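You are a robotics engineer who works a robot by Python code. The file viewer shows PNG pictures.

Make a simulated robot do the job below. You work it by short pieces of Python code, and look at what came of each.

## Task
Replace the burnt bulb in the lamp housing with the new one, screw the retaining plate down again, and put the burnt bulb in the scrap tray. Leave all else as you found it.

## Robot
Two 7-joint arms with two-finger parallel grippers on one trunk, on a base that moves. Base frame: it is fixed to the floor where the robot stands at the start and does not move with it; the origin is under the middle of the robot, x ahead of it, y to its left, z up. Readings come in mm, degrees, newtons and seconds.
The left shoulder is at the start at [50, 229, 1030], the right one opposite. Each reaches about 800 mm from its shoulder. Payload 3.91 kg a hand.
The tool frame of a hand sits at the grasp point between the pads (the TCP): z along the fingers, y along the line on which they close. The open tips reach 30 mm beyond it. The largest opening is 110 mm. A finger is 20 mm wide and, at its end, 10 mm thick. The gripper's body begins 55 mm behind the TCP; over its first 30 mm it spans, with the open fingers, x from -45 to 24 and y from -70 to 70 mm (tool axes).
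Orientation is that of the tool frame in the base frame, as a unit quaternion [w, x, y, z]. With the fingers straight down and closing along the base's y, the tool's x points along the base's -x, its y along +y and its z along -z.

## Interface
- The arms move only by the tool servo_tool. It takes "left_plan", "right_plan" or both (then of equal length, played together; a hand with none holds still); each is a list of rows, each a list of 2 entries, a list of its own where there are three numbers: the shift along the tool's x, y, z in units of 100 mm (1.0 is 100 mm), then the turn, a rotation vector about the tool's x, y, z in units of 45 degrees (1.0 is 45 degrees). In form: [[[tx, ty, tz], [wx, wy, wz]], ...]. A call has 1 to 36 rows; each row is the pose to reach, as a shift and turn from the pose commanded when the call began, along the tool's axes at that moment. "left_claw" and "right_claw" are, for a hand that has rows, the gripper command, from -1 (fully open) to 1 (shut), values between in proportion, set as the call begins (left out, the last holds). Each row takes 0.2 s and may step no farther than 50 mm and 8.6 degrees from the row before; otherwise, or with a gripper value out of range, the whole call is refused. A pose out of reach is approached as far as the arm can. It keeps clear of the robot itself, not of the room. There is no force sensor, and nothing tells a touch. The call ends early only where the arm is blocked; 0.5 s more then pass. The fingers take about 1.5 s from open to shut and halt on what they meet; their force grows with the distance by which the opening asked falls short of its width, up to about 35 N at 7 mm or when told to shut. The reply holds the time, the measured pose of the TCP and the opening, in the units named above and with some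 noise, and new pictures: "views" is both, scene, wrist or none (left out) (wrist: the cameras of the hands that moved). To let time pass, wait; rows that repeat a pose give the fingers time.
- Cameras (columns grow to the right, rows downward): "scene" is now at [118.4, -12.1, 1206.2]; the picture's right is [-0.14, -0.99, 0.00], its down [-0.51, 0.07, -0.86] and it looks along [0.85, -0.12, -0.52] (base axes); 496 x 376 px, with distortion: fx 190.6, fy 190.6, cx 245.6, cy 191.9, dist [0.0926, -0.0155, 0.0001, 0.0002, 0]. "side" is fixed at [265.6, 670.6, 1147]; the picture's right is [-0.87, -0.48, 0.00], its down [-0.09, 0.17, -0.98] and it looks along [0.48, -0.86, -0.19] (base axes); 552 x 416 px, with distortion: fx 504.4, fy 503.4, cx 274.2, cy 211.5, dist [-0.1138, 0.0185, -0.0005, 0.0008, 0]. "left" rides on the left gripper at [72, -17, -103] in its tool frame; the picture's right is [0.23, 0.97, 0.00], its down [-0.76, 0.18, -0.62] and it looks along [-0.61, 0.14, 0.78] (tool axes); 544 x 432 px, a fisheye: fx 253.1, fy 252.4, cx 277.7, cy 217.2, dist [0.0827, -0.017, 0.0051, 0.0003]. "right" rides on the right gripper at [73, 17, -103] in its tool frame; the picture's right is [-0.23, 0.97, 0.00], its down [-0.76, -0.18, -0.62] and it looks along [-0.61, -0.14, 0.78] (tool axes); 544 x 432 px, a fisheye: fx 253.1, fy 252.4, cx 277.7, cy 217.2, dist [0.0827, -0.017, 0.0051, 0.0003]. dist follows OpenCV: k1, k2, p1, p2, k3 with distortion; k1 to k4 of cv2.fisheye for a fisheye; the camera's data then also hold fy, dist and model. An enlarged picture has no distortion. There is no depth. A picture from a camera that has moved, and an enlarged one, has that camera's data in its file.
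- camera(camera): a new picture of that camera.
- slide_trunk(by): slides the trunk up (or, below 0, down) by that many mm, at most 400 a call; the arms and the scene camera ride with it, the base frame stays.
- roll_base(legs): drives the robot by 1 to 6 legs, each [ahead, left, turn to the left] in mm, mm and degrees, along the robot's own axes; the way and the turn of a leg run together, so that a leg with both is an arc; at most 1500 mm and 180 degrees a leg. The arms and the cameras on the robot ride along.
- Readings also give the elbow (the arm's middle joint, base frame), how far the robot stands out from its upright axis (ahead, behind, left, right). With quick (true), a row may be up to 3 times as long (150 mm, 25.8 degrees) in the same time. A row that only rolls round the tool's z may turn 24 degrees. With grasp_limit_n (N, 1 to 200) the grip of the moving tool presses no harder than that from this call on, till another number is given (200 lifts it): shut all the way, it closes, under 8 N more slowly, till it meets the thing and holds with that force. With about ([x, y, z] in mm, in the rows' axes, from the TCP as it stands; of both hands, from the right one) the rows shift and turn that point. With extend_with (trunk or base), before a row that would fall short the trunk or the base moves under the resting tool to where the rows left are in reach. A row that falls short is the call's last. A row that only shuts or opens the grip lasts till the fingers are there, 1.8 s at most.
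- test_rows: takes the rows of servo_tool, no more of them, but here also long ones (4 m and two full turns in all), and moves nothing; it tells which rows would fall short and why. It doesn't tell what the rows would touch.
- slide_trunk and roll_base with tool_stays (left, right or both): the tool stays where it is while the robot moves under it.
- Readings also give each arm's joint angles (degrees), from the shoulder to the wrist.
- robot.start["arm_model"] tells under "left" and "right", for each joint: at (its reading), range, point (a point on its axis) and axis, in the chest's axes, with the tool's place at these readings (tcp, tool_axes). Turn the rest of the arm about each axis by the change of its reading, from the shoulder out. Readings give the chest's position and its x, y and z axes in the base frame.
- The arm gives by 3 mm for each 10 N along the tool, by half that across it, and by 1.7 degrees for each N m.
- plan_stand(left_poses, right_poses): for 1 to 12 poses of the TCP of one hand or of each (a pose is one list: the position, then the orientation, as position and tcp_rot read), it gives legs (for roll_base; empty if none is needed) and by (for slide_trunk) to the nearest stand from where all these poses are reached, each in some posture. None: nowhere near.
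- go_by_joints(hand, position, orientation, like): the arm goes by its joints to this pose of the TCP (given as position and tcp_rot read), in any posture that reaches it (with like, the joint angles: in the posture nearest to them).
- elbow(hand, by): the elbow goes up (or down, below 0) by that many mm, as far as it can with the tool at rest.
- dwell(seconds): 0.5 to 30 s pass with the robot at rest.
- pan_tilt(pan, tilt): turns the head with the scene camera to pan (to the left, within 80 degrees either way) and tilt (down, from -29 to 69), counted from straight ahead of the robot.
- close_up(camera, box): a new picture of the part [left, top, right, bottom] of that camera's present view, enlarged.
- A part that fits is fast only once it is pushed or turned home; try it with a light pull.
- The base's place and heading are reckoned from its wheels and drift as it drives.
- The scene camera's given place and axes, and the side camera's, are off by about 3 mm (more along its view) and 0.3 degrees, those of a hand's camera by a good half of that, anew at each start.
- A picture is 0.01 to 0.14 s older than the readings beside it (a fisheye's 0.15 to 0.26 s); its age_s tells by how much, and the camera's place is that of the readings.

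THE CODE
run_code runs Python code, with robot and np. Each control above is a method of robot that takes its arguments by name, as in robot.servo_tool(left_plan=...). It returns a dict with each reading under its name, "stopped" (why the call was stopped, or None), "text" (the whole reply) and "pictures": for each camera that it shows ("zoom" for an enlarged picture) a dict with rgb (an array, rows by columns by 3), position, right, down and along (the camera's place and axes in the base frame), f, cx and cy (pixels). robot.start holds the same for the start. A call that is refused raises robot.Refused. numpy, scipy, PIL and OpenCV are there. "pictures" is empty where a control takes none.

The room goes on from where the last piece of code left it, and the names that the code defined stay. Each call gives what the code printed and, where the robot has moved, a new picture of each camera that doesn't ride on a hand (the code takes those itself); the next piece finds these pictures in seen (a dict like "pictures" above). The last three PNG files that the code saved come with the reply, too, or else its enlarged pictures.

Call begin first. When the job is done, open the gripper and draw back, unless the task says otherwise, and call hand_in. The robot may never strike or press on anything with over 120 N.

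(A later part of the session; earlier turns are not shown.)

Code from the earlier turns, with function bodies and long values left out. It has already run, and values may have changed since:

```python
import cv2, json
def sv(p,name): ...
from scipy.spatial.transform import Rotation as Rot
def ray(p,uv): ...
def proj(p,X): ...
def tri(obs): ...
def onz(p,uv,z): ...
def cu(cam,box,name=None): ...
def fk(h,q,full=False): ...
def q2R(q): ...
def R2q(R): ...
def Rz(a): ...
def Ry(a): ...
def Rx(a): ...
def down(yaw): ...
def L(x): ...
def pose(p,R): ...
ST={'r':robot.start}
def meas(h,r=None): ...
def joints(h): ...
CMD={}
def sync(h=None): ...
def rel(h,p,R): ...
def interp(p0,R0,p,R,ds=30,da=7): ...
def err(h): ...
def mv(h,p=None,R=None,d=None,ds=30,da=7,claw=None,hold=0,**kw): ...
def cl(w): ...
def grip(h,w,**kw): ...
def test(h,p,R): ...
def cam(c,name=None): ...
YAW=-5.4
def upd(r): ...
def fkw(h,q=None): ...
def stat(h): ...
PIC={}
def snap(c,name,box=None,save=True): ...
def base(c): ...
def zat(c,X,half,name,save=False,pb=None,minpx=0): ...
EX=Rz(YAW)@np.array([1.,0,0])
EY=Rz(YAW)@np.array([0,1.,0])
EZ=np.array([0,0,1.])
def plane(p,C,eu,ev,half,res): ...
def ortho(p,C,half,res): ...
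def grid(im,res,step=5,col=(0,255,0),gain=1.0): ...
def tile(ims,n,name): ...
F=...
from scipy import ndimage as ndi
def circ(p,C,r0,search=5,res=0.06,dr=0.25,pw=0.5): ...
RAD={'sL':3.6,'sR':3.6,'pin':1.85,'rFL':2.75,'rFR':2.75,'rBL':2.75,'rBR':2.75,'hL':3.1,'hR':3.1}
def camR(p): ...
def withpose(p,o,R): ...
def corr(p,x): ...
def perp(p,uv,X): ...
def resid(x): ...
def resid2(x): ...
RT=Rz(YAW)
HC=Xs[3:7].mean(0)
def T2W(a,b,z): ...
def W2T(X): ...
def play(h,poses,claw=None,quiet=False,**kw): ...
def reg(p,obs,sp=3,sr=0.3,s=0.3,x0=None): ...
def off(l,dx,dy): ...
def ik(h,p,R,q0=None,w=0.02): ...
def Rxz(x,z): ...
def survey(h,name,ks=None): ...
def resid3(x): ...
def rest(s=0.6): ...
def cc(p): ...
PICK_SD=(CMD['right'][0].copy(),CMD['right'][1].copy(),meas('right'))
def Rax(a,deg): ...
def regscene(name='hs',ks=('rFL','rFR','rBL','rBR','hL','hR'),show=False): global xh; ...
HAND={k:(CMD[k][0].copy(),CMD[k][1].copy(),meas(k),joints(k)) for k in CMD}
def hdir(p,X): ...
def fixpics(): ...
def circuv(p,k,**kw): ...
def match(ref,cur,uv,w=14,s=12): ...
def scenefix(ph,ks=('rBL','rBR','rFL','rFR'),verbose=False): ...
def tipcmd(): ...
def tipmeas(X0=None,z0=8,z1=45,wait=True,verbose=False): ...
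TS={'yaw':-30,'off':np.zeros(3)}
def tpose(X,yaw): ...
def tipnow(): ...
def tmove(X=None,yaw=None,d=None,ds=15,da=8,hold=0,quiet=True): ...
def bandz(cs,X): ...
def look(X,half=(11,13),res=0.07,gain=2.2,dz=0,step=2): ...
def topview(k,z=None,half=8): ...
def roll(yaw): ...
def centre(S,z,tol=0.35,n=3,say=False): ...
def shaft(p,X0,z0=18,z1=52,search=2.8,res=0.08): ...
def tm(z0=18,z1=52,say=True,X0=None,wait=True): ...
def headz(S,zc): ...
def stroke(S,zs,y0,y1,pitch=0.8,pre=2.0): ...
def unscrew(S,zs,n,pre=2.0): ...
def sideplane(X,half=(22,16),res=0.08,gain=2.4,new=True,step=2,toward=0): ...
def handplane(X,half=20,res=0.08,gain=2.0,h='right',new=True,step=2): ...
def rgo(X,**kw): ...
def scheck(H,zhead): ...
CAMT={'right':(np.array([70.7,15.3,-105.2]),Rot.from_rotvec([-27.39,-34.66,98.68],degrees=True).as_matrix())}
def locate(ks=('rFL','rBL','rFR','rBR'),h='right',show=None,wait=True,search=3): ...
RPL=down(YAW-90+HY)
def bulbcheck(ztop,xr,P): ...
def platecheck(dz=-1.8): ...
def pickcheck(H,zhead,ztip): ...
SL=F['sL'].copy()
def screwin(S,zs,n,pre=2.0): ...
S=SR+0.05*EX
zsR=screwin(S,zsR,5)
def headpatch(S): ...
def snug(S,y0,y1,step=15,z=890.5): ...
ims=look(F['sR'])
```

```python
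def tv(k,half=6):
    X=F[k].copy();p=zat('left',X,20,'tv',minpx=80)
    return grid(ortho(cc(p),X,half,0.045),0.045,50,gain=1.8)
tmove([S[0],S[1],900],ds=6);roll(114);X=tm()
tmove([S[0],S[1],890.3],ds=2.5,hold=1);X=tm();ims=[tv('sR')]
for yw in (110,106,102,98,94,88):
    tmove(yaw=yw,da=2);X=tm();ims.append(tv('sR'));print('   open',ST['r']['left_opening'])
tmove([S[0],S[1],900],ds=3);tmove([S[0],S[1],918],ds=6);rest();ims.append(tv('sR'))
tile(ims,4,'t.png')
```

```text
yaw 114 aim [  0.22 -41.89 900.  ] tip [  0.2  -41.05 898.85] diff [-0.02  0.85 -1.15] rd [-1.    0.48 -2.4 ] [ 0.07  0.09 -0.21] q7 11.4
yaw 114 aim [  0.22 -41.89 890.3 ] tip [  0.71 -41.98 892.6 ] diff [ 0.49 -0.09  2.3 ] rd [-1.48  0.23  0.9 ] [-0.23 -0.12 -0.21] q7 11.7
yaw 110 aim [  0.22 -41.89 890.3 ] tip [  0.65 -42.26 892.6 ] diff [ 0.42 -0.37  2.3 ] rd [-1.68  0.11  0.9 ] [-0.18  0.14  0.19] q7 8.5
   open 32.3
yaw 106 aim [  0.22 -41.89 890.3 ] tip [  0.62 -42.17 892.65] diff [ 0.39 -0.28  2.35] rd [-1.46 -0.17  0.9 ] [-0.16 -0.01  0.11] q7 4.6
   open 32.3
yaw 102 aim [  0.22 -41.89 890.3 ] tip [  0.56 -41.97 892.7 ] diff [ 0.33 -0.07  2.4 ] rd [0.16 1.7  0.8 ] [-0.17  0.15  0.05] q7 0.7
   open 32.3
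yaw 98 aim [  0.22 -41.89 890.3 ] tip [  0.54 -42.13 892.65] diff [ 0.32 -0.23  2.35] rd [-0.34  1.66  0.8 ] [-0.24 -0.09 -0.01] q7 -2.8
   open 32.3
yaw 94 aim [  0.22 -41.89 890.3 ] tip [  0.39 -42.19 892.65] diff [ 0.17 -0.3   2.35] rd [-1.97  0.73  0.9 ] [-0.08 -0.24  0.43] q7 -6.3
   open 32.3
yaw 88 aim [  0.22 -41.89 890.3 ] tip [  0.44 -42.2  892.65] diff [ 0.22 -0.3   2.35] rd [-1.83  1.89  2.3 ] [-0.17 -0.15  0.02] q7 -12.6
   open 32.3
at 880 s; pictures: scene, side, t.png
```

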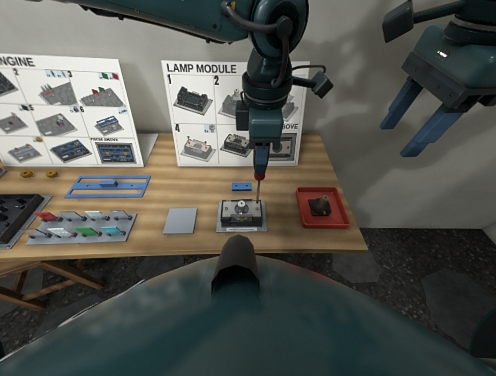

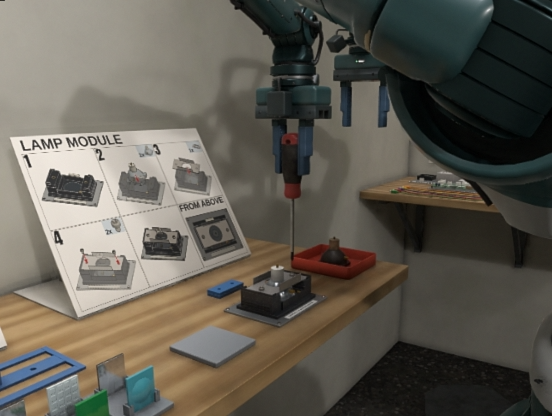

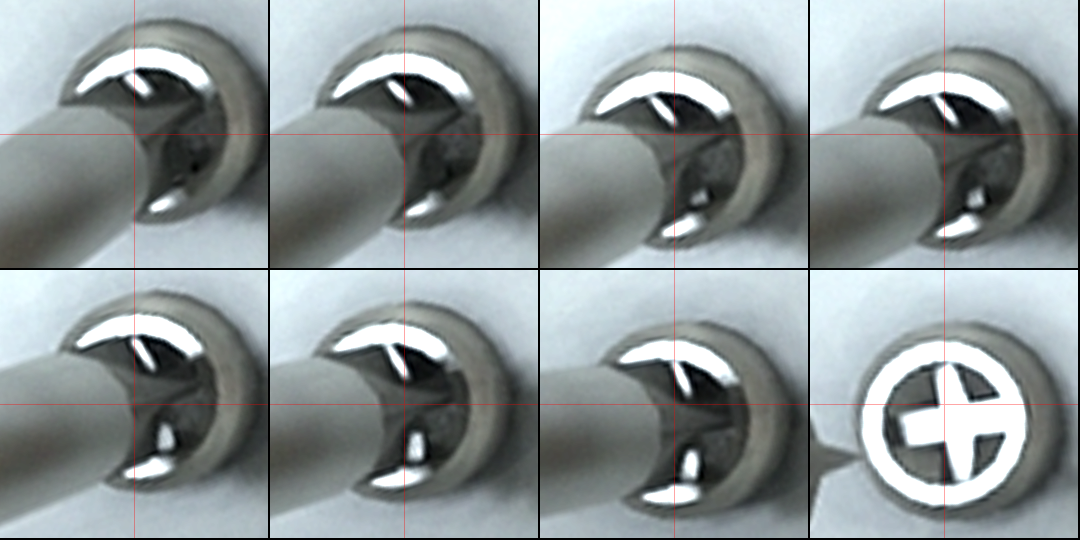

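```python
HB=[235,165,315,245]
def hpic(): return snap('left','hp',HB,False)['rgb']
def edge(a): return ndi.gaussian_gradient_magnitude(np.log(a.astype(np.float32).sum(2)+30),1.5)
def twist(ref,cur,box=(190,225,350,335)):
    x0,y0,x1,y1=box;A=edge(ref);B=edge(cur);s=30
    m=cv2.matchTemplate(B[y0-s:y1+s,x0-s:x1+s],A[y0:y1,x0:x1],cv2.TM_CCOEFF_NORMED);iy,ix=np.unravel_index(m.argmax(),m.shape)
    sub=lambda a,b,c:0.5*(a-c)/(a-2*b+c)
    return np.array([ix-s+sub(*m[iy,ix-1:ix+2]),iy-s+sub(*m[iy-1:iy+2,ix]),m.max()])
tmove([S[0],S[1],900],ds=6);roll(182);X=tm();H0=hpic()
tmove([S[0],S[1],890.3],ds=2.5,hold=1);X=tm();print(twist(H0,hpic()))
ims=[H0]
for yw in (176,170,162,152,142):
    tmove(yaw=yw,da=2);X=tm();h=hpic();print('   twist px',twist(H0,h),'open',ST['r']['left_opening'])
ims.append(h);ims.append(tv('sR'))
tile(ims,3,'t.png')
```

```text
yaw 182 aim [  0.22 -41.89 900.  ] tip [ -0.   -41.72 898.95] diff [-0.22  0.17 -1.05] rd [-1.11 -0.11 -2.7 ] [-0.11  0.   -0.15] q7 73.0
yaw 182 aim [  0.22 -41.89 890.3 ] tip [  0.57 -41.81 892.65] diff [0.35 0.08 2.35] rd [-0.71  0.93  1.3 ] [-0.12 -0.23 -0.15] q7 73.4
[0.   0.02 1.  ]
yaw 176 aim [  0.22 -41.89 890.3 ] tip [  0.61 -41.98 892.65] diff [ 0.39 -0.09  2.35] rd [-1.04  0.64  1.3 ] [-0.14 -0.33  0.22] q7 68.5
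   twist px [ 0.1  -0.03  1.  ] open 32.3
yaw 170 aim [  0.22 -41.89 890.3 ] tip [  0.76 -41.91 892.65] diff [ 0.53 -0.02  2.35] rd [0.37 0.93 0.8 ] [-0.23  0.03  0.11] q7 63.0
   twist px [ 0.23 -0.08  1.  ] open 32.3
yaw 162 aim [  0.22 -41.89 890.3 ] tip [  0.78 -41.91 892.6 ] diff [ 0.56 -0.02  2.3 ] rd [0.24 1.13 0.8 ] [-0.36 -0.04  0.22] q7 56.1
   twist px [ 0.28 -0.12  0.99] open 32.3
yaw 152 aim [  0.22 -41.89 890.3 ] tip [  0.63 -41.94 892.6 ] diff [ 0.41 -0.04  2.3 ] rd [-0.03  1.    0.7 ] [-0.29 -0.15  0.05] q7 47.2
   twist px [ 0.31 -0.11  0.99] open 32.3
yaw 142 aim [  0.22 -41.89 890.3 ] tip [  0.61 -41.97 892.6 ] diff [ 0.38 -0.08  2.3 ] rd [-1.18  0.32  2.  ] [-0.45 -0.19  0.33] q7 38.0
   twist px [ 0.21 -0.05  0.99] open 32.3
at 893 s; pictures: scene, side, t.png
```

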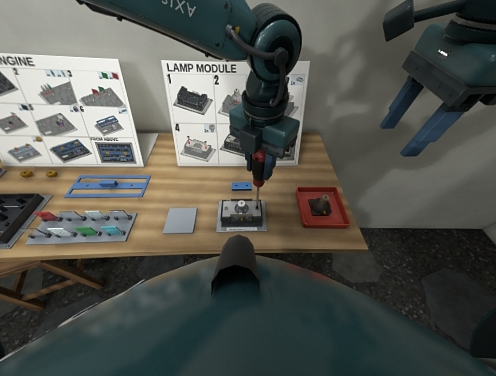

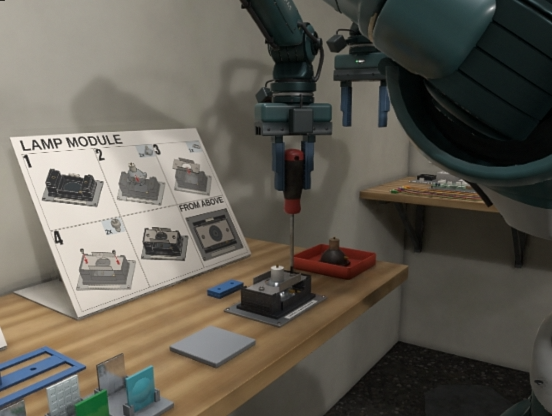

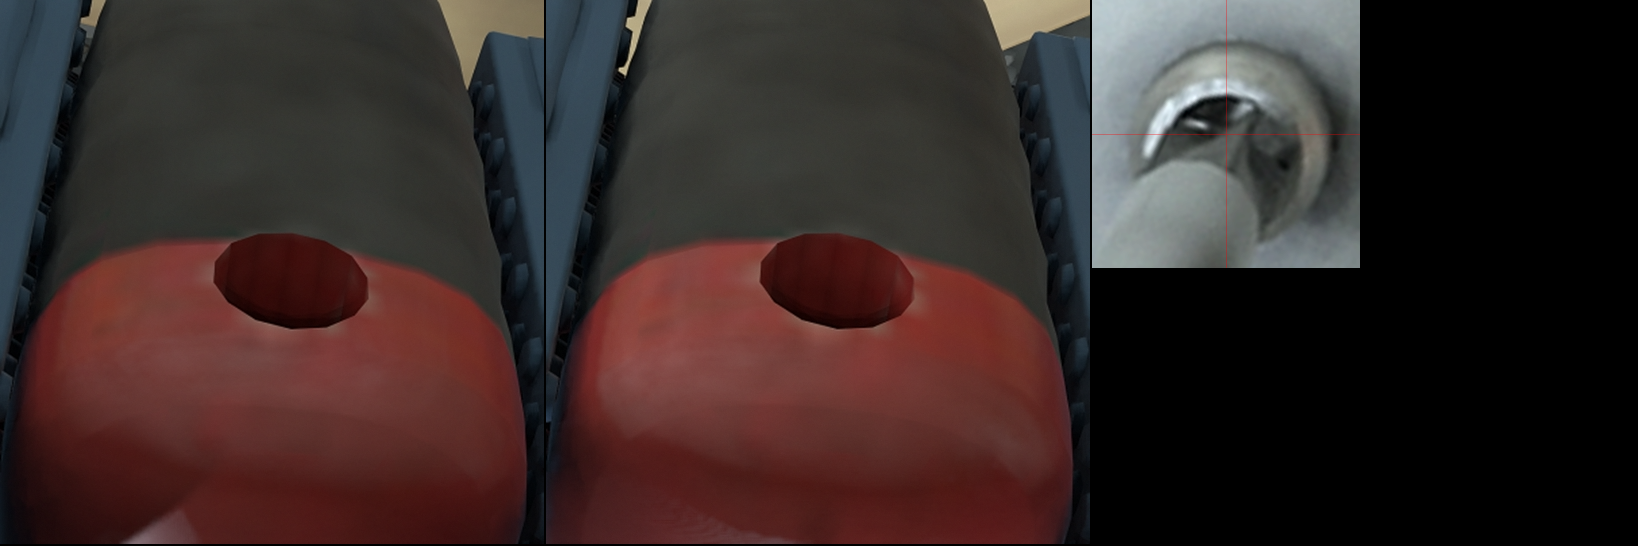

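```python
CAMT['left']=(np.array([71.2,-13.9,-104.1]),Rot.from_rotvec([-32.2,-25.78,73.78],degrees=True).as_matrix())
def vlag(say=False):
    p0,R0=CMD['left'];o=p0+TS['off']+R0@CAMT['left'][0];Rc=R0@CAMT['left'][1]
    pb=withpose(base('left'),o,Rc);A=[];B=[];ims=[]
    for k in ('rFL','rFR','rBL','rBR','hL','hR'):
        uv=proj(pb,F[k])
        if not(15<uv[0]<530 and 12<uv[1]<135): continue
        c=withpose(zat('left',F[k],12,'tmp',pb=pb,minpx=70),o,Rc)
        X,r_,im=circ(c,F[k],RAD[k]+(0.1 if k[0]=='r' else 0),search=3,dr=0.1,res=0.08);A.append(X[:2]);B.append(F[k][:2]);ims.append(im)
    A=np.array(A);B=np.array(B)
    def fit(A,B):
        a=(A-A.mean(0))@[1,1j];b=(B-B.mean(0))@[1,1j];s=(np.conj(a)@b)/(np.conj(a)@a);return s,np.abs(a*s-b)
    s,e=fit(A,B)
    while e.max()>0.45 and len(A)>3:
        i=e.argmax();A=np.delete(A,i,0);B=np.delete(B,i,0);s,e=fit(A,B)
    if say: print(len(A),e);tile(ims,6,'u.png')
    return round(float(np.degrees(np.angle(s))),3),len(A),round(float(e.max()),2)
print('loaded',vlag(True),vlag(),err('left')[1])
tmove([S[0],S[1],897],ds=2);rest();print('lifted',vlag(),vlag(),err('left')[1])
tmove([S[0],S[1],900],ds=2);tmove(yaw=162,da=5);tmove(yaw=152,da=2);rest();tmove(yaw=142,da=2);rest();print('free cw',vlag(),err('left')[1])
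```

```text
5 [0.15 0.09 0.17 0.06 0.14]
loaded (0.311, 5, 0.17) (0.294, 5, 0.18) [-0.45 -0.19  0.33]
lifted (0.001, 5, 0.19) (-0.0, 5, 0.19) [-0.08 -0.21 -0.03]
free cw (-0.157, 5, 0.18) [-0.19 -0.17 -0.14]
at 900 s; pictures: scene, side, u.png
```

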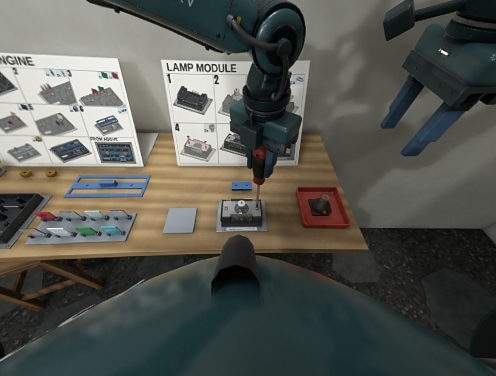

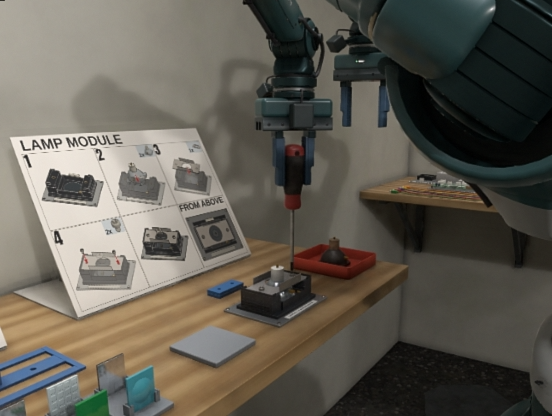

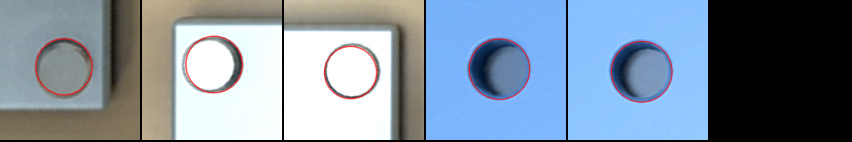

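```python
tmove([S[0],S[1],934],ds=10)
S=SL+0.1*EX+0.05*EY
tmove([S[0],S[1],934]);roll(243);tmove([S[0],S[1],903],ds=8);X=tm();TS['off']+=0.5*(X-tipnow())*[1,1,0]
tmove([S[0],S[1],899.5],ds=3);X=tm()
assert np.linalg.norm((X-S)[:2])<1.3
tmove([S[0],S[1],891.4],ds=2.5,hold=1)
CUR=[]
def steps(ys,z,a0):
    for yw in ys:
        tmove([S[0],S[1],z],yaw=float(yw),da=5);X=tm(say=False);l=vlag();CUR.append((a0-yw,yw,X[2],l[0]))
        print('angle',a0-yw,'yaw',yw,'z',round(X[2],2),'lag',l,'read',round(err('left')[1][2],2))
        if l[0]>0.6: break
steps((200,140,110,80,50,20,-10,-40),891.2,230)
```

```text
yaw 243 aim [ -0.18  41.87 903.  ] tip [ -0.19  42.24 901.65] diff [-0.02  0.36 -1.35] rd [-1.11  1.09 -2.9 ] [ 0.11 -0.2  -0.37] q7 125.0
yaw 243 aim [ -0.18  41.87 899.5 ] tip [ -0.16  42.32 898.15] diff [ 0.02  0.45 -1.35] rd [-2.4   1.05 -2.8 ] [ 0.11 -0.2  -0.37] q7 125.2
angle 30 yaw 200 z 893.65 lag (0.084, 5, 0.3) read 0.1
angle 90 yaw 140 z 893.4 lag (-0.062, 3, 0.26) read 0.01
angle 120 yaw 110 z 893.4 lag (-0.217, 4, 0.29) read -0.22
angle 150 yaw 80 z 893.4 lag (-0.22, 5, 0.12) read -0.13
angle 180 yaw 50 z 893.3 lag (0.108, 4, 0.1) read 0.07
angle 210 yaw 20 z 893.3 lag (0.01, 3, 0.12) read 0.1
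angle 240 yaw -10 z 893.3 lag (-0.018, 2, 0.0) read -0.11
angle 270 yaw -40 z 893.3 lag (-0.295, 3, 0.36) read -0.29
at 928 s; pictures: scene, side, 1778_zoom.png, 1779_zoom.png, 1780_zoom.png
```

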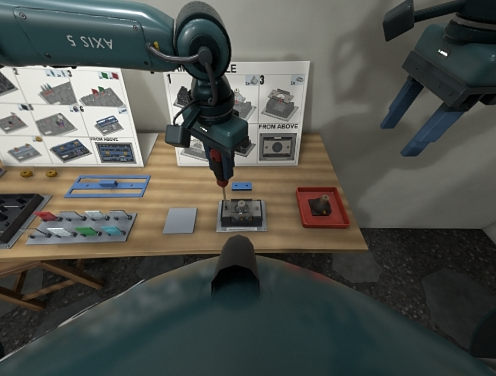

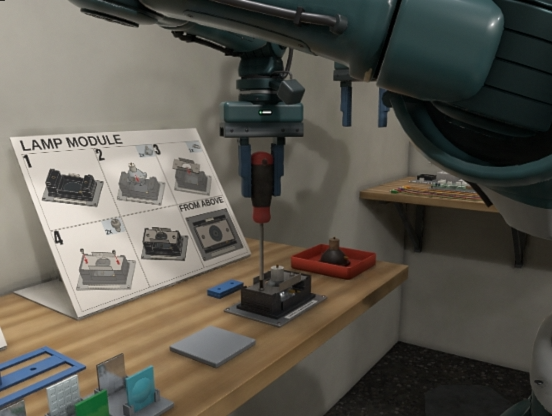

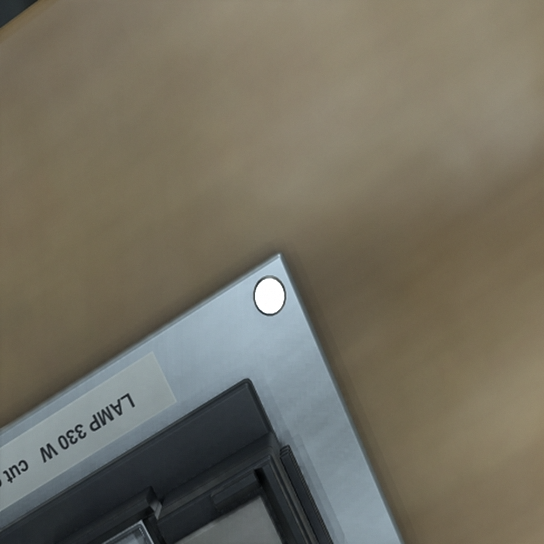

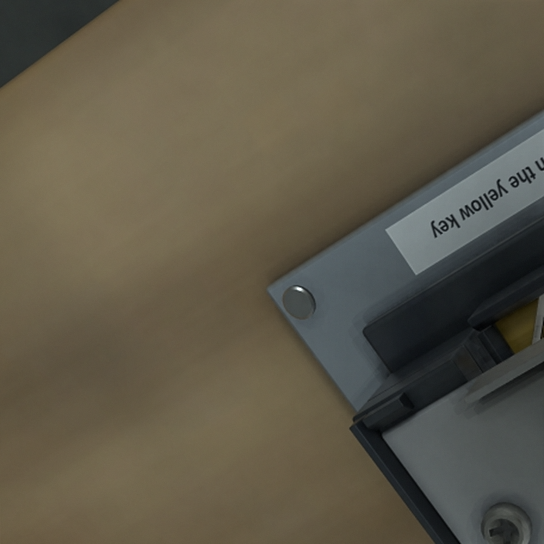

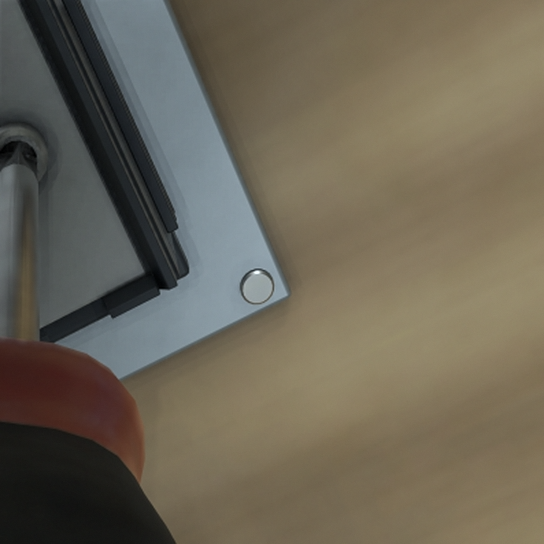

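```python
tmove([S[0],S[1],899.3],ds=3);roll(243);tmove([S[0],S[1],899.3]);X=tm()
assert np.linalg.norm((X-S)[:2])<1.5
tmove([S[0],S[1],890.6],ds=2.5,hold=1)
steps((200,140,110,80,50,20,-10,-40),890.4,500)
tile(look(F['sL'])+[tv('sL')],3,'t.png')
```

```text
yaw 243 aim [ -0.18  41.87 899.3 ] tip [ -0.17  41.79 898.1 ] diff [ 0.01 -0.08 -1.2 ] rd [-0.96  0.69 -2.  ] [-0.15 -0.21 -0.11] q7 126.6
angle 300 yaw 200 z 893.0 lag (-0.239, 5, 0.21) read -0.24
angle 360 yaw 140 z 892.8 lag (-0.099, 3, 0.35) read -0.14
angle 390 yaw 110 z 892.75 lag (-0.154, 3, 0.14) read -0.22
angle 420 yaw 80 z 892.75 lag (0.125, 5, 0.19) read 0.13
angle 450 yaw 50 z 892.75 lag (-0.114, 4, 0.14) read -0.19
angle 480 yaw 20 z 892.8 lag (-0.136, 3, 0.1) read -0.01
angle 510 yaw -10 z 892.85 lag (0.016, 2, 0.0) read -0.11
angle 540 yaw -40 z 892.8 lag (-0.095, 3, 0.52) read -0.03
at 952 s; pictures: scene, side, t.png
```

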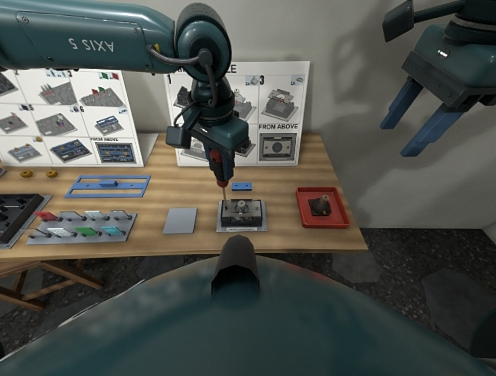

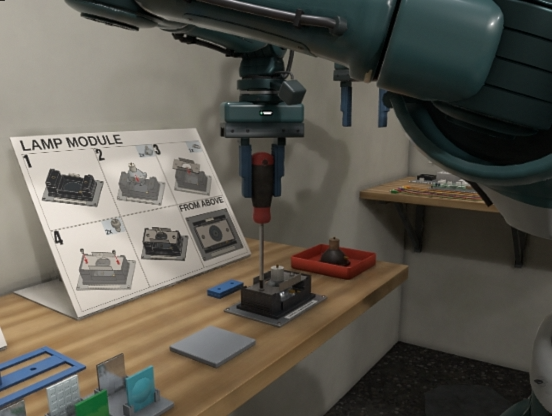

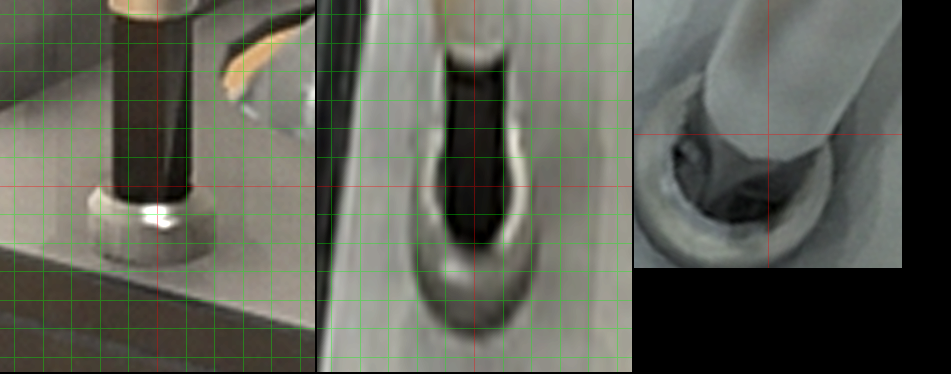

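```python
def steps(ys,z,a0,lim=0.55):
    ims=[]
    for yw in ys:
        tmove([S[0],S[1],z],yaw=float(yw),da=2.5);X=tm(say=False);l=vlag();CUR.append((a0-yw,yw,X[2],l[0]))
        print('angle',a0-yw,'yaw',yw,'z',round(X[2],2),'lag',l,'read',round(err('left')[1][2],2),'open',ST['r']['left_opening'])
        ims.append(tv('sL' if S@EY>HC@EY else 'sR'))
        if l[0]>lim or X[2]>893.2: break
    tile(ims,4,'t.png')
tmove([S[0],S[1],899.3],ds=3);roll(233);tmove([S[0],S[1],899.3]);X=tm()
assert np.linalg.norm((X-S)[:2])<1.5
tmove([S[0],S[1],890.3],ds=2.5,hold=1)
steps((218,206,194,182,170,158,146),890.2,770)
```

```text
yaw 233 aim [ -0.18  41.87 899.3 ] tip [ -0.41  41.51 898.25] diff [-0.23 -0.36 -1.05] rd [-2.21  0.86 -1.8 ] [-0.06 -0.15 -0.06] q7 118.1
angle 552 yaw 218 z 892.65 lag (0.213, 4, 0.27) read 0.17 open 32.2
angle 564 yaw 206 z 892.6 lag (-0.005, 5, 0.14) read 0.02 open 32.2
angle 576 yaw 194 z 892.55 lag (0.056, 5, 0.12) read 0.12 open 32.2
angle 588 yaw 182 z 892.5 lag (0.522, 4, 0.13) read 0.31 open 32.2
angle 600 yaw 170 z 892.5 lag (0.339, 4, 0.09) read 0.34 open 32.2
angle 612 yaw 158 z 892.5 lag (0.323, 3, 0.36) read 0.33 open 32.2
angle 624 yaw 146 z 892.5 lag (0.219, 3, 0.34) read 0.39 open 32.2
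at 972 s; pictures: scene, side, t.png
```

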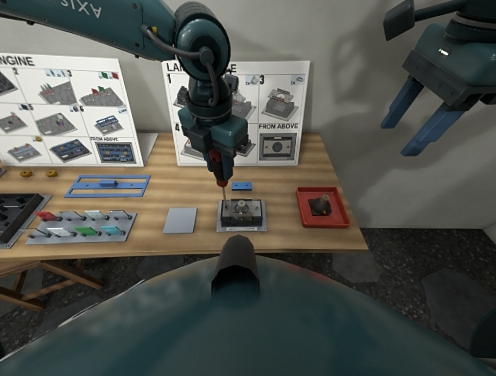

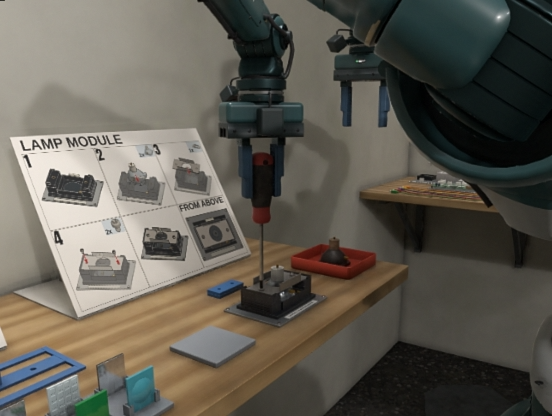

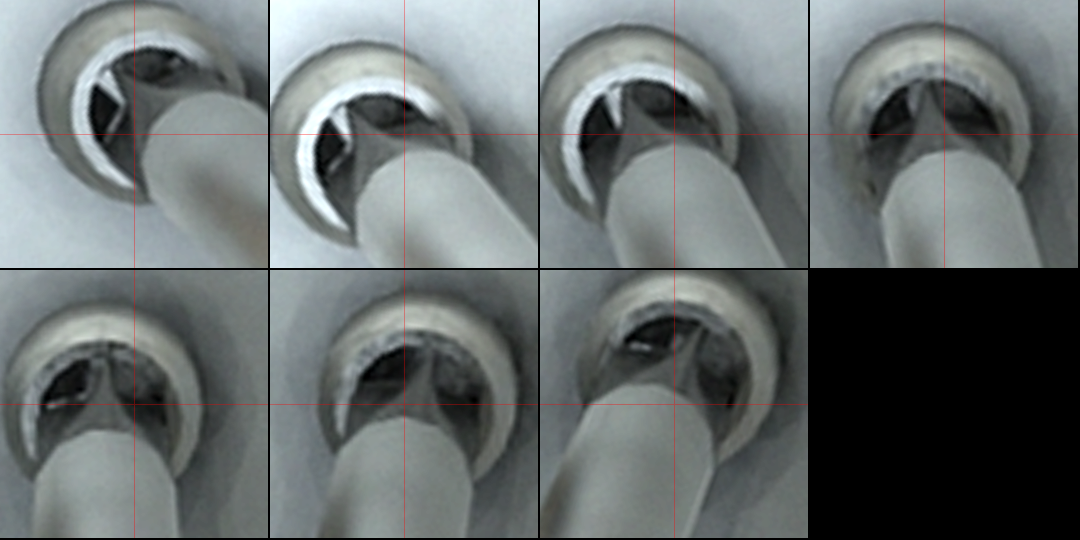

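```python
tmove([S[0],S[1],900],ds=2);X=tm();ims=look(F['sL'])[:1]+look(F['sR'])[:1];print(headz(F['sL'],896),headz(F['sR'],896))
tile(ims,2,'u.png')
tmove([S[0],S[1],960],ds=12);roll(90)
PLh,RLh=HAND['left'][0],HAND['left'][1]
mv('left',T2W(20,20,1130),Rax(EX,20)@RLh,da=7)
mv('left',PLh+[0,0,20],RLh,da=7);mv('left',PLh,ds=8)
PRh,RRh=HAND['right'][0],HAND['right'][1]
mv('right',PRh+[0,0,65],RRh,claw=cl(50));rest()
upd(robot.pan_tilt(pan=-3,tilt=45));rest()
print(W2T(ST['r']['left_elbow']))
xh1=regscene()
zat('right',T2W(30,-50,1040),70,'r1');zat('scene',T2W(30,-70,1040),130,'s1');zat('side',T2W(30,-70,1040),100,'s2')
C=T2W(32.3,-80,1040)
tile([grid(ortho(cc(PIC['r1']),C,(120,35),0.2),0.2,5,gain=1.3),grid(plane(corr(PIC['s1'],xh1),C,-EY,-EZ,(120,30),0.2),0.2,5,gain=1.6),grid(plane(cc(PIC['s2']),C,-EY,-EZ,(120,25),0.2),0.2,5,gain=1.8)],1,'t.png')
```

```text
!! large error (array([-0.03,  0.65, -8.4 ]), array([-0.03,  0.25,  0.14]))
clock: 972.7
left_position: [627.6, 59.9, 1059.4]
left_tcp_rot: [0.001, 0.942, -0.336, -0.002]
left_opening: 32.2
left_joint angles: [124.1, 19.6, -116.5, 106.6, -61.4, 69.8, 40.1]
left_elbow: [556.2, 335.8, 1339.7]
right_position: [580.7, -239.7, 1152.3]
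right_tcp_rot: [0.0, 0.741, 0.672, 0.0]
right_opening: 61.4
right_joint angles: [120.5, 60.2, -95.7, 114.5, -67.4, 102.4, -33.6]
right_elbow: [382.6, -455.2, 1269.0]
left joints allow a turn about the tool's z of: [220.0, -160.0]
trunk travel left (down, up): [-405.0, 98.0]
robot x, y, heading: [230.2, 50.5, -5.0]
stands out: [493.0, 295.0, 380.0, 552.0]
chest position: [228.9, 49.7, 1184.8]
chest axes: [[0.9959, -0.0906, -0.0013], [0.0906, 0.9959, 0.0], [0.0013, -0.0001, 1.0]]
head pan, tilt: [-1.0, 52.0]
yaw 146.0 aim [ -0.18  41.87 900.  ] tip [  1.27  41.12 902.  ] diff [ 1.44 -0.75  2.  ] rd [0.1  0.76 0.8 ] [-0.08 -0.22 -0.22] q7 39.4
896.123275862069 898.119298245614
left cmd [ 646.4    35.67 1130.  ] err [-1.1  -0.07 -1.7 ] [-0.13  0.09 -0.11] fk-cmd [-0.01  1.23 -2.46] open 32.2 q [ 84.6  51.2 -82.6 113.4 -42.4  36.5 -53.1] t 978.5
left cmd [ 656.34    0.58 1054.  ] err [-0.94 -0.78 -1.5 ] [-0.18  0.08  0.18] fk-cmd [ 1.23  0.49 -1.89] open 32.2 q [ 52.4  41.1 -66.8 103.9 -30.4  33.9 -85.7] t 979.5
left cmd [ 656.34    0.58 1034.  ] err [-2.74  0.12 -1.7 ] [-0.01  0.02  0.24] fk-cmd [ 0.74  1.59 -2.44] open 32.2 q [ 49.7  40.5 -66.4 102.3 -30.7  35.1 -88.4] t 980.5
right cmd [ 647.88  -54.87 1125.  ] err [0.52 1.07 1.  ] [ 0.26  0.01 -0.36] fk-cmd [-0.08 -1.93  0.37] open 49.6 q [115.7  22.9 -98.3  96.2 -67.5  93.7 -18. ] t 982.4
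[-157.97  411.92 1032.5 ]
scene reg [ 2.34 -6.05  2.87  0.01 -0.14 -0.3 ] [0.22 0.05 0.09 0.22 0.05 0.12]
at 985 s; pictures: scene, side, u.png, t.png
```

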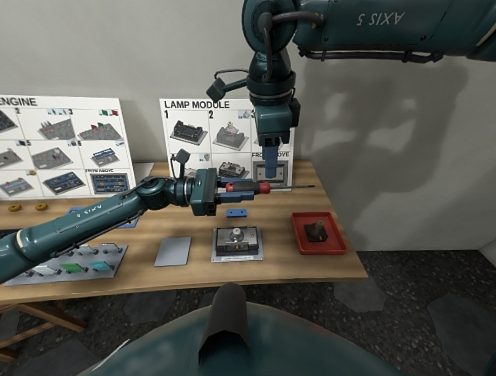

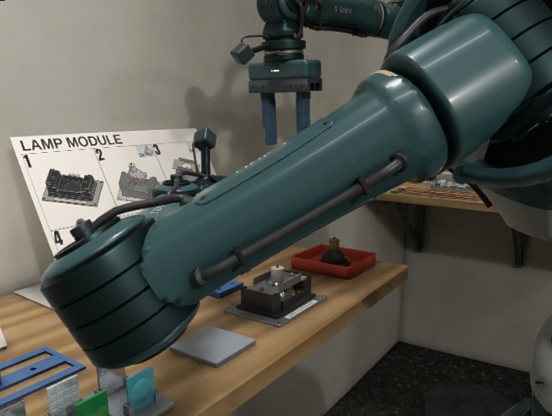

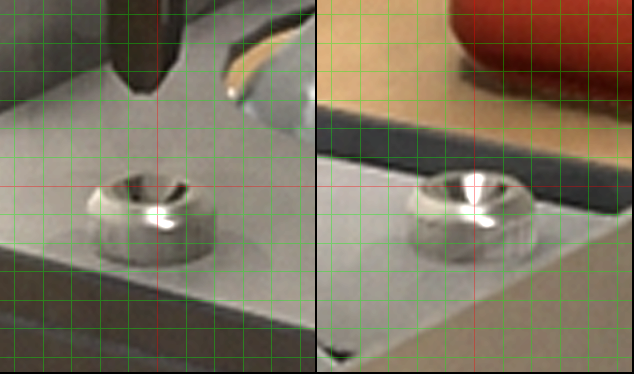

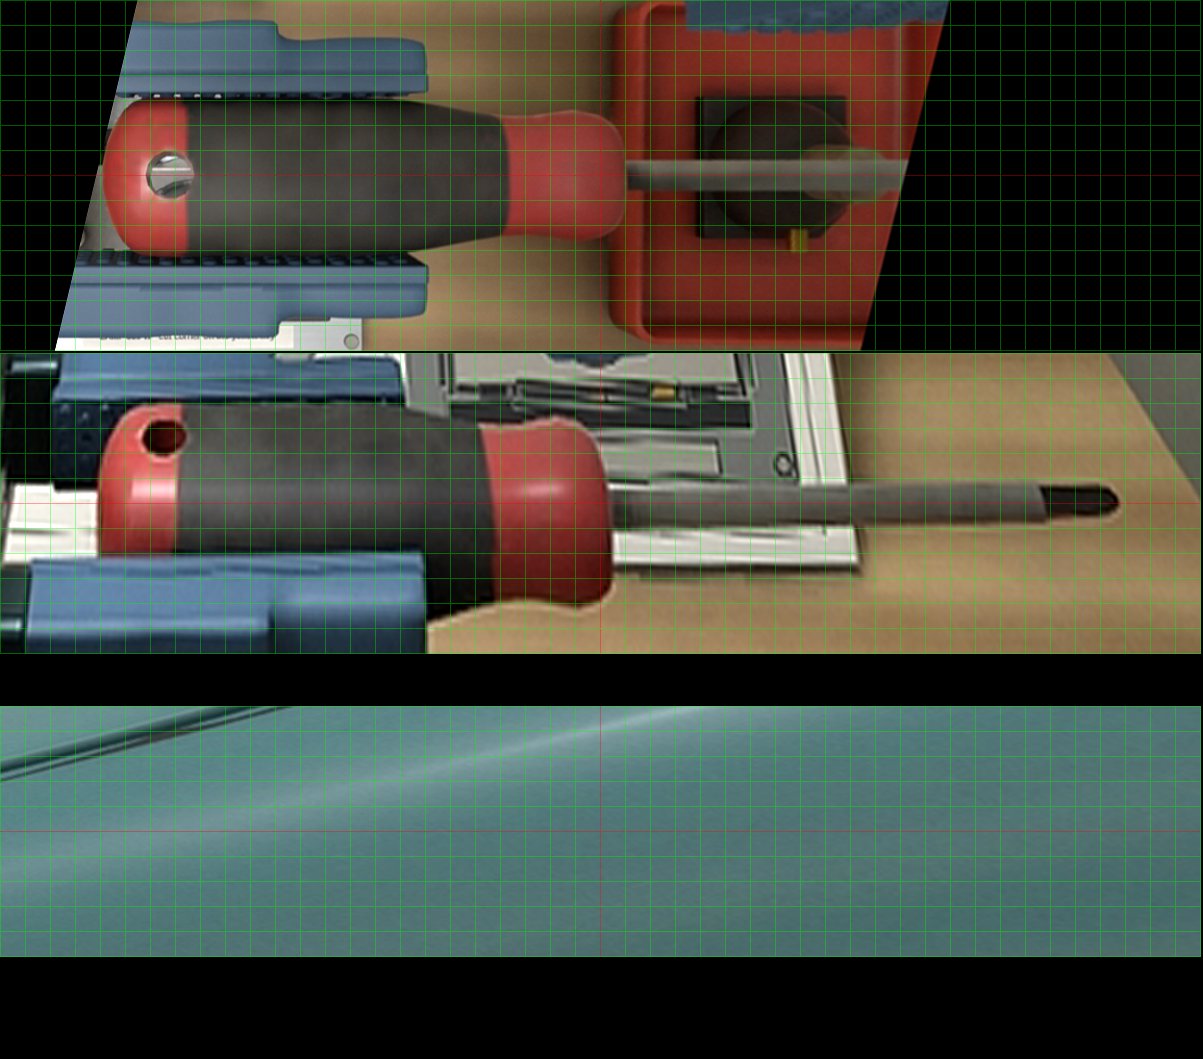

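```python
mv('right',PRh+[0,0,-0.7],ds=10);rest()
zat('right',T2W(30,-30,1040),70,'r1');zat('scene',T2W(30,-70,1040),130,'s1')
i1=grid(ortho(cc(PIC['r1']),C,(120,35),0.2),0.2,5,gain=1.3);i2=grid(plane(corr(PIC['s1'],xh1),C,-EY,-EZ,(120,35),0.2),0.2,5,gain=1.6)
tile([i1,i2],1,'t.png')
```

```text
right cmd [ 647.88  -54.87 1059.3 ] err [-0.78  1.07  0.7 ] [ 0.01 -0.22 -0.19] fk-cmd [-0.78 -1.49 -0.16] open 49.6 q [ 109.7   23.3 -102.   100.5  -74.2   87.3  -15.3] t 986.4
at 987 s; pictures: scene, side, t.png
```

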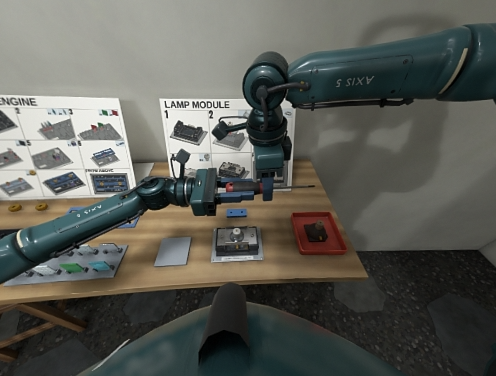

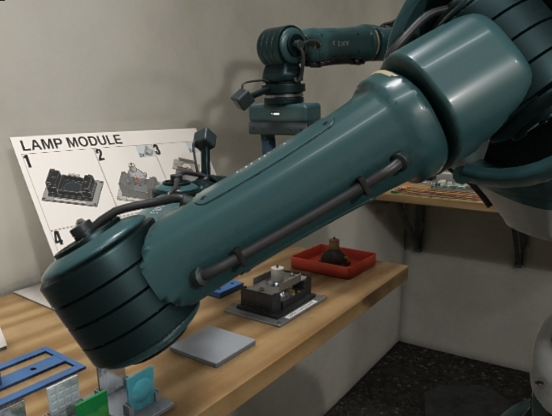

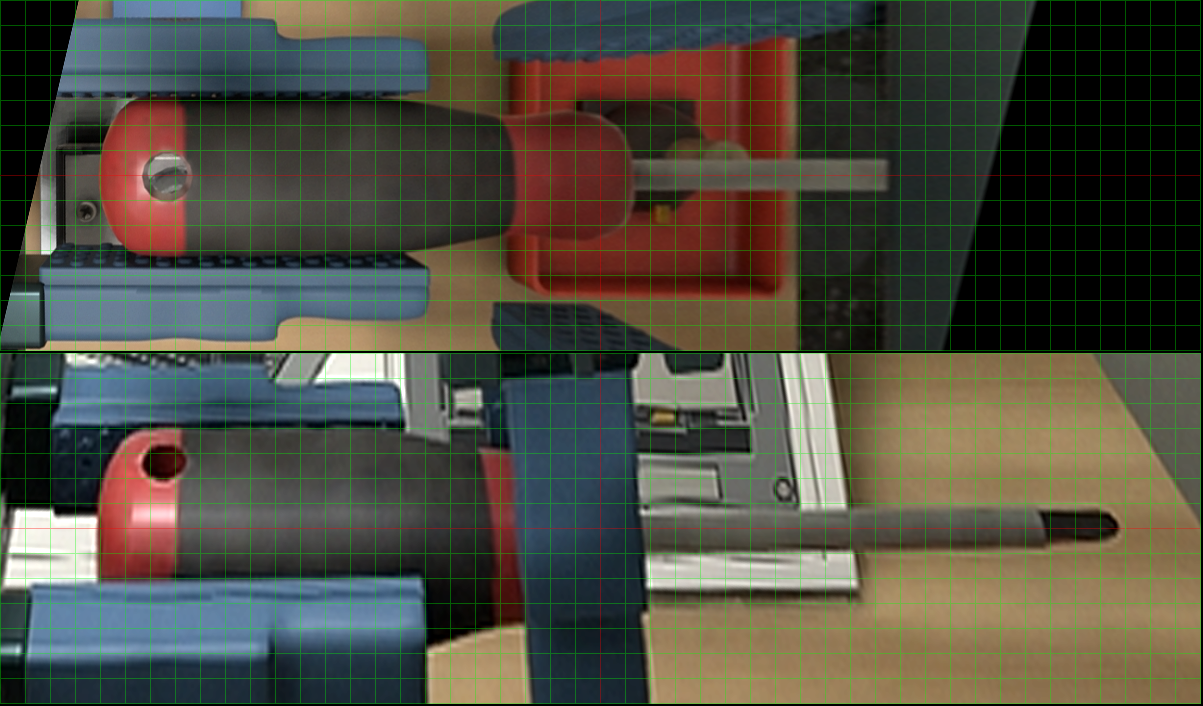

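```python
mv('right',d=1.5*EX,ds=5,quiet=True)
play('right',[CMD['right']],1.0,grasp_limit_n=12)
play('right',[CMD['right']]*3,1.0,grasp_limit_n=200)
assert 23<ST['r']['right_opening']<30
grip('left',60);rest()
mv('left',d=80*EY+6*EZ,ds=15);print(W2T(ST['r']['left_elbow']))
mv('left',T2W(20,200,1130),ds=25);print(W2T(ST['r']['left_elbow']))
mv('left',T2W(-20,300,1180),down(YAW+45),claw=-1,da=7);print(W2T(ST['r']['left_elbow']))
Ps,Rs=PICK_SD[0],PICK_SD[1]
mv('right',T2W(120,-25,990),Rs,ds=20,quiet=True)
mv('right',Ps+[0,0,45],ds=15,quiet=True);mv('right',Ps+[0,0,8],ds=8);rest()
cs=cc(zat('side',T2W(152,-30,880),70,'a',True,minpx=110))
cr=cc(zat('right',T2W(151,0,880),70,'r1'))
tile([grid(ortho(cr,T2W(151,-30,878),(110,40),0.2),0.2,5,gain=1.3),grid(plane(cs,T2W(152,-30,872),-EY,-EZ,(110,30),0.2),0.2,5,gain=1.8)],1,'t.png')
```

```text
right cmd [ 649.38  -55.01 1059.3 ] err [ 0.82 -0.89  0.2 ] [ 0.09 -0.14 -0.36] fk-cmd [ 0.43 -2.34  0.01] open 26.3 q [ 109.6   23.3 -102.    99.9  -74.2   87.4  -15.6] t 990.0
right cmd [ 649.38  -55.01 1059.3 ] err [ 0.82 -0.89  0.1 ] [ 0.18 -0.06 -0.27] fk-cmd [ 0.36 -1.53 -0.17] open 25.6 q [ 109.5   23.3 -101.9   99.9  -74.2   87.3  -15.8] t 990.7
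left cmd [ 656.34    0.58 1034.  ] err [-2.94  0.12 -1.8 ] [ 0.05  0.07 -0.27] fk-cmd [-1.56 -0.87 -2.19] open 60.4 q [ 49.9  40.4 -66.4 102.1 -30.6  35.7 -88.2] t 991.5
left cmd [ 663.87   80.23 1040.  ] err [-0.67  1.17 -1.  ] [ 0.05  0.07 -0.27] fk-cmd [-0.29 -1.42 -2.05] open 60.4 q [ 45.8  50.7 -59.6 102.7 -25.7  46.  -90.8] t 993.7
[-190.15  455.88 1045.1 ]
left cmd [ 663.34  214.87 1130.  ] err [-1.44 -0.17 -0.6 ] [ 0.11  0.12 -0.33] fk-cmd [-1.09  0.91 -2.59] open 60.4 q [ 46.9  70.5 -48.8 103.5 -13.5  62.9 -87.1] t 995.7
[-252.03  509.1  1115.2 ]
left cmd [ 632.92  318.19 1180.  ] err [-1.02  0.61 -0.1 ] [ 0.15 -0.07 -0.08] fk-cmd [-1.26  1.88 -2.6 ] open 109.4 q [106.2  64.4 -74.3 110.  -71.6 115.7 -84.5] t 999.1
[-204.96  495.67 1235.5 ]
right cmd [774.23 -14.58 895.  ] err [ 0.17 -1.02  1.8 ] [ 0.15 -0.17  0.11] fk-cmd [ 0.7  -0.46 -0.02] open 25.6 q [  87.2    4.7 -106.6   58.3  -83.6   74.   -35.5] t 1003.8
at 1004 s; pictures: scene, side, a.png, t.png
```

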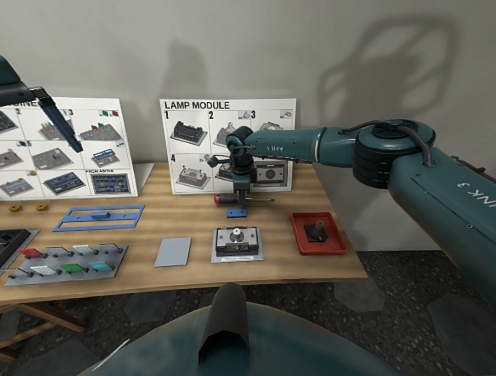

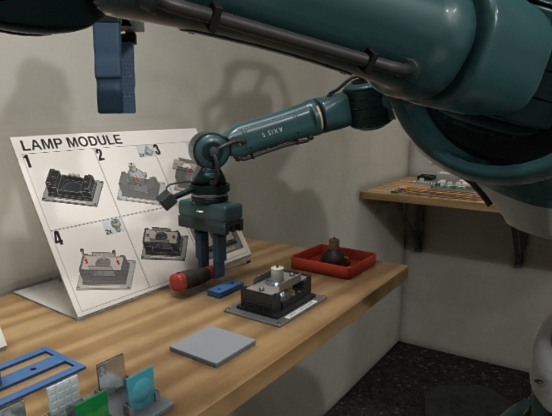

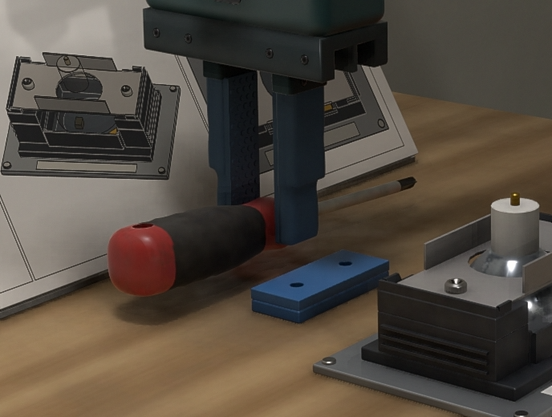

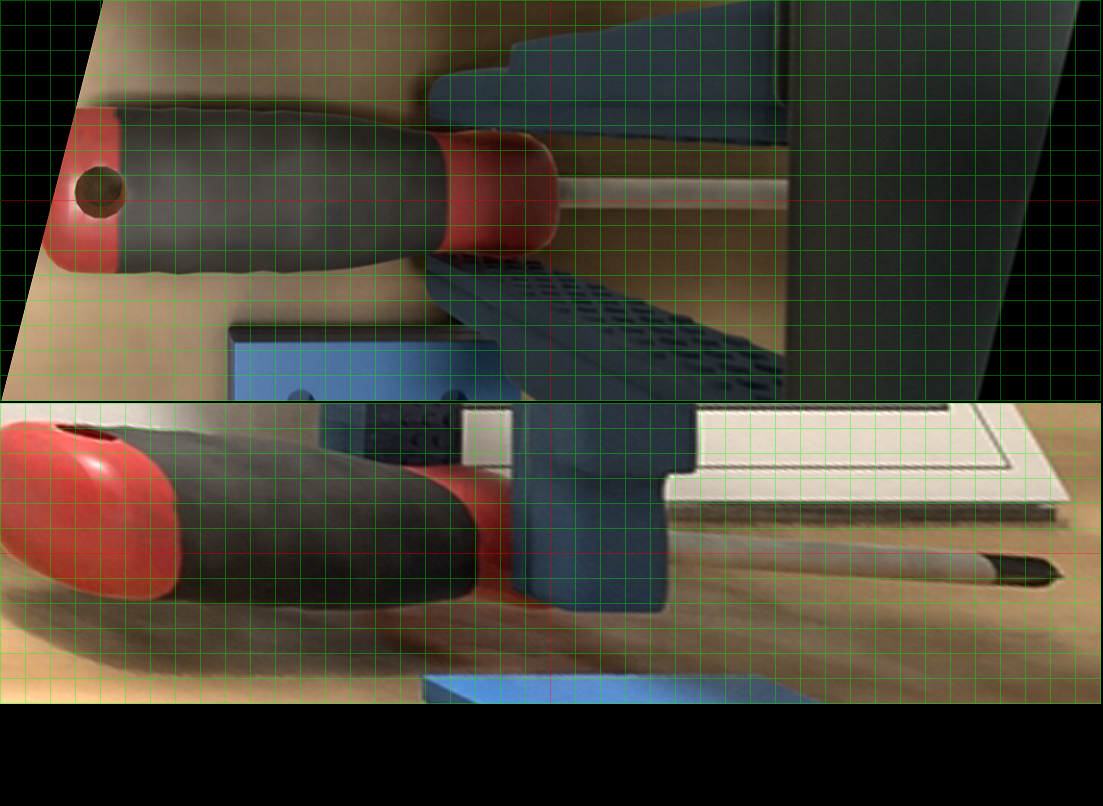

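```python
mv('right',Ps+[0,0,-0.2],ds=2);rest()
grip('right',38);rest(0.8)
mv('right',d=[0,0,25],ds=5,quiet=True);mv('right',d=[0,0,65],ds=20,quiet=True);rest()
zat('side',T2W(152,-30,872),70,'a',True,minpx=110)
mv('right',T2W(-0.6,-0.8,965),RPL,claw=cl(62),quiet=True);rest()
mv('right',T2W(-0.6,-0.8,918.5),ds=7);P,R,xr=locate(('rFL','rBL'))
play('right',[CMD['right']],1.0,grasp_limit_n=14);rest(0.5);stat('right')
def platepics():
    cs=cc(zat('side',T2W(0,0,890),50,'ps',minpx=92));v,u=hdir(cs,F['sL'])
    return grid(plane(cs,T2W(0,42,885),u,-EZ,(40,22),0.12),0.12,5,gain=2.2)
i0=platepics()
mv('right',d=[0,0,2.5],ds=0.8);rest();P,R,xr=locate(('rFL','rBL'));i1=platepics()
mv('right',d=[0,0,-2.5],ds=1.3,quiet=True);grip('right',62);rest()
mv('right',d=[0,0,50],ds=10,quiet=True)
tile([i0,i1],2,'t.png')
```

```text
right cmd [774.23 -14.58 886.8 ] err [ 0.87 -0.42  2.1 ] [ 0.07 -0.25  0.03] fk-cmd [0.44 0.52 0.21] open 25.6 q [  86.3    4.3 -106.8   57.5  -83.9   73.4  -35.7] t 1005.6
right cmd [774.23 -14.58 886.8 ] err [ 0.97 -0.72  2.1 ] [ 0.07 -0.25 -0.05] fk-cmd [0.44 0.52 0.11] open 37.6 q [  86.3    4.3 -106.8   57.5  -83.9   73.4  -35.7] t 1006.8
right cmd [623.93  16.9  918.5 ] err [1.77 0.2  2.  ] [ 0.15 -0.17  0.13] fk-cmd [ 0.38 -0.67 -0.  ] open 61.7 q [  96.2   12.6 -110.2   99.7  -87.2   70.4   -4.6] t 1015.3
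locate ['rFL', 'rBL'] [0.07 0.08] TCP [  0.1   -0.34 920.31] minus cmd [0.7  0.46 1.81] rot [ 0.17 -0.25  0.14]
right cmd [623.93  16.9  918.5 ] err [ 1.27 -0.    2.3 ] [ 0.15 -0.17  0.13] fk-cmd [-0.85 -0.51  0.12] open 49.5 q [  96.2   12.6 -110.2   99.8  -87.1   70.4   -4.6] t 1017.0
right cmd [623.93  16.9  918.5 ] err [ 1.27 -0.    2.3 ] [ 0.15 -0.17  0.13] fk-cmd [-0.75 -0.51  0.12] open 49.3 q [  96.2   12.6 -110.2   99.8  -87.1   70.4   -4.6] t 1017.5
right cmd [623.93  16.9  921.  ] err [ 1.27 -0.   -0.2 ] [ 0.15 -0.17  0.13] fk-cmd [-0.11 -1.07 -1.95] open 49.3 q [  96.3   12.7 -110.2   99.9  -87.2   70.4   -4.6] t 1018.4
locate ['rFL', 'rBL'] [0.08 0.08] TCP [ -0.18  -0.45 920.44] minus cmd [ 0.42  0.35 -0.56] rot [ 0.16 -0.2   0.12]
right cmd [623.93  16.9  918.5 ] err [ 1.47 -0.6   1.6 ] [ 0.15 -0.17  0.13] fk-cmd [ 0.28 -0.63  1.17] open 62.5 q [  96.3   12.7 -110.1   99.8  -87.1   70.4   -4.6] t 1021.7
at 1024 s; pictures: scene, side, a.png, t.png
```

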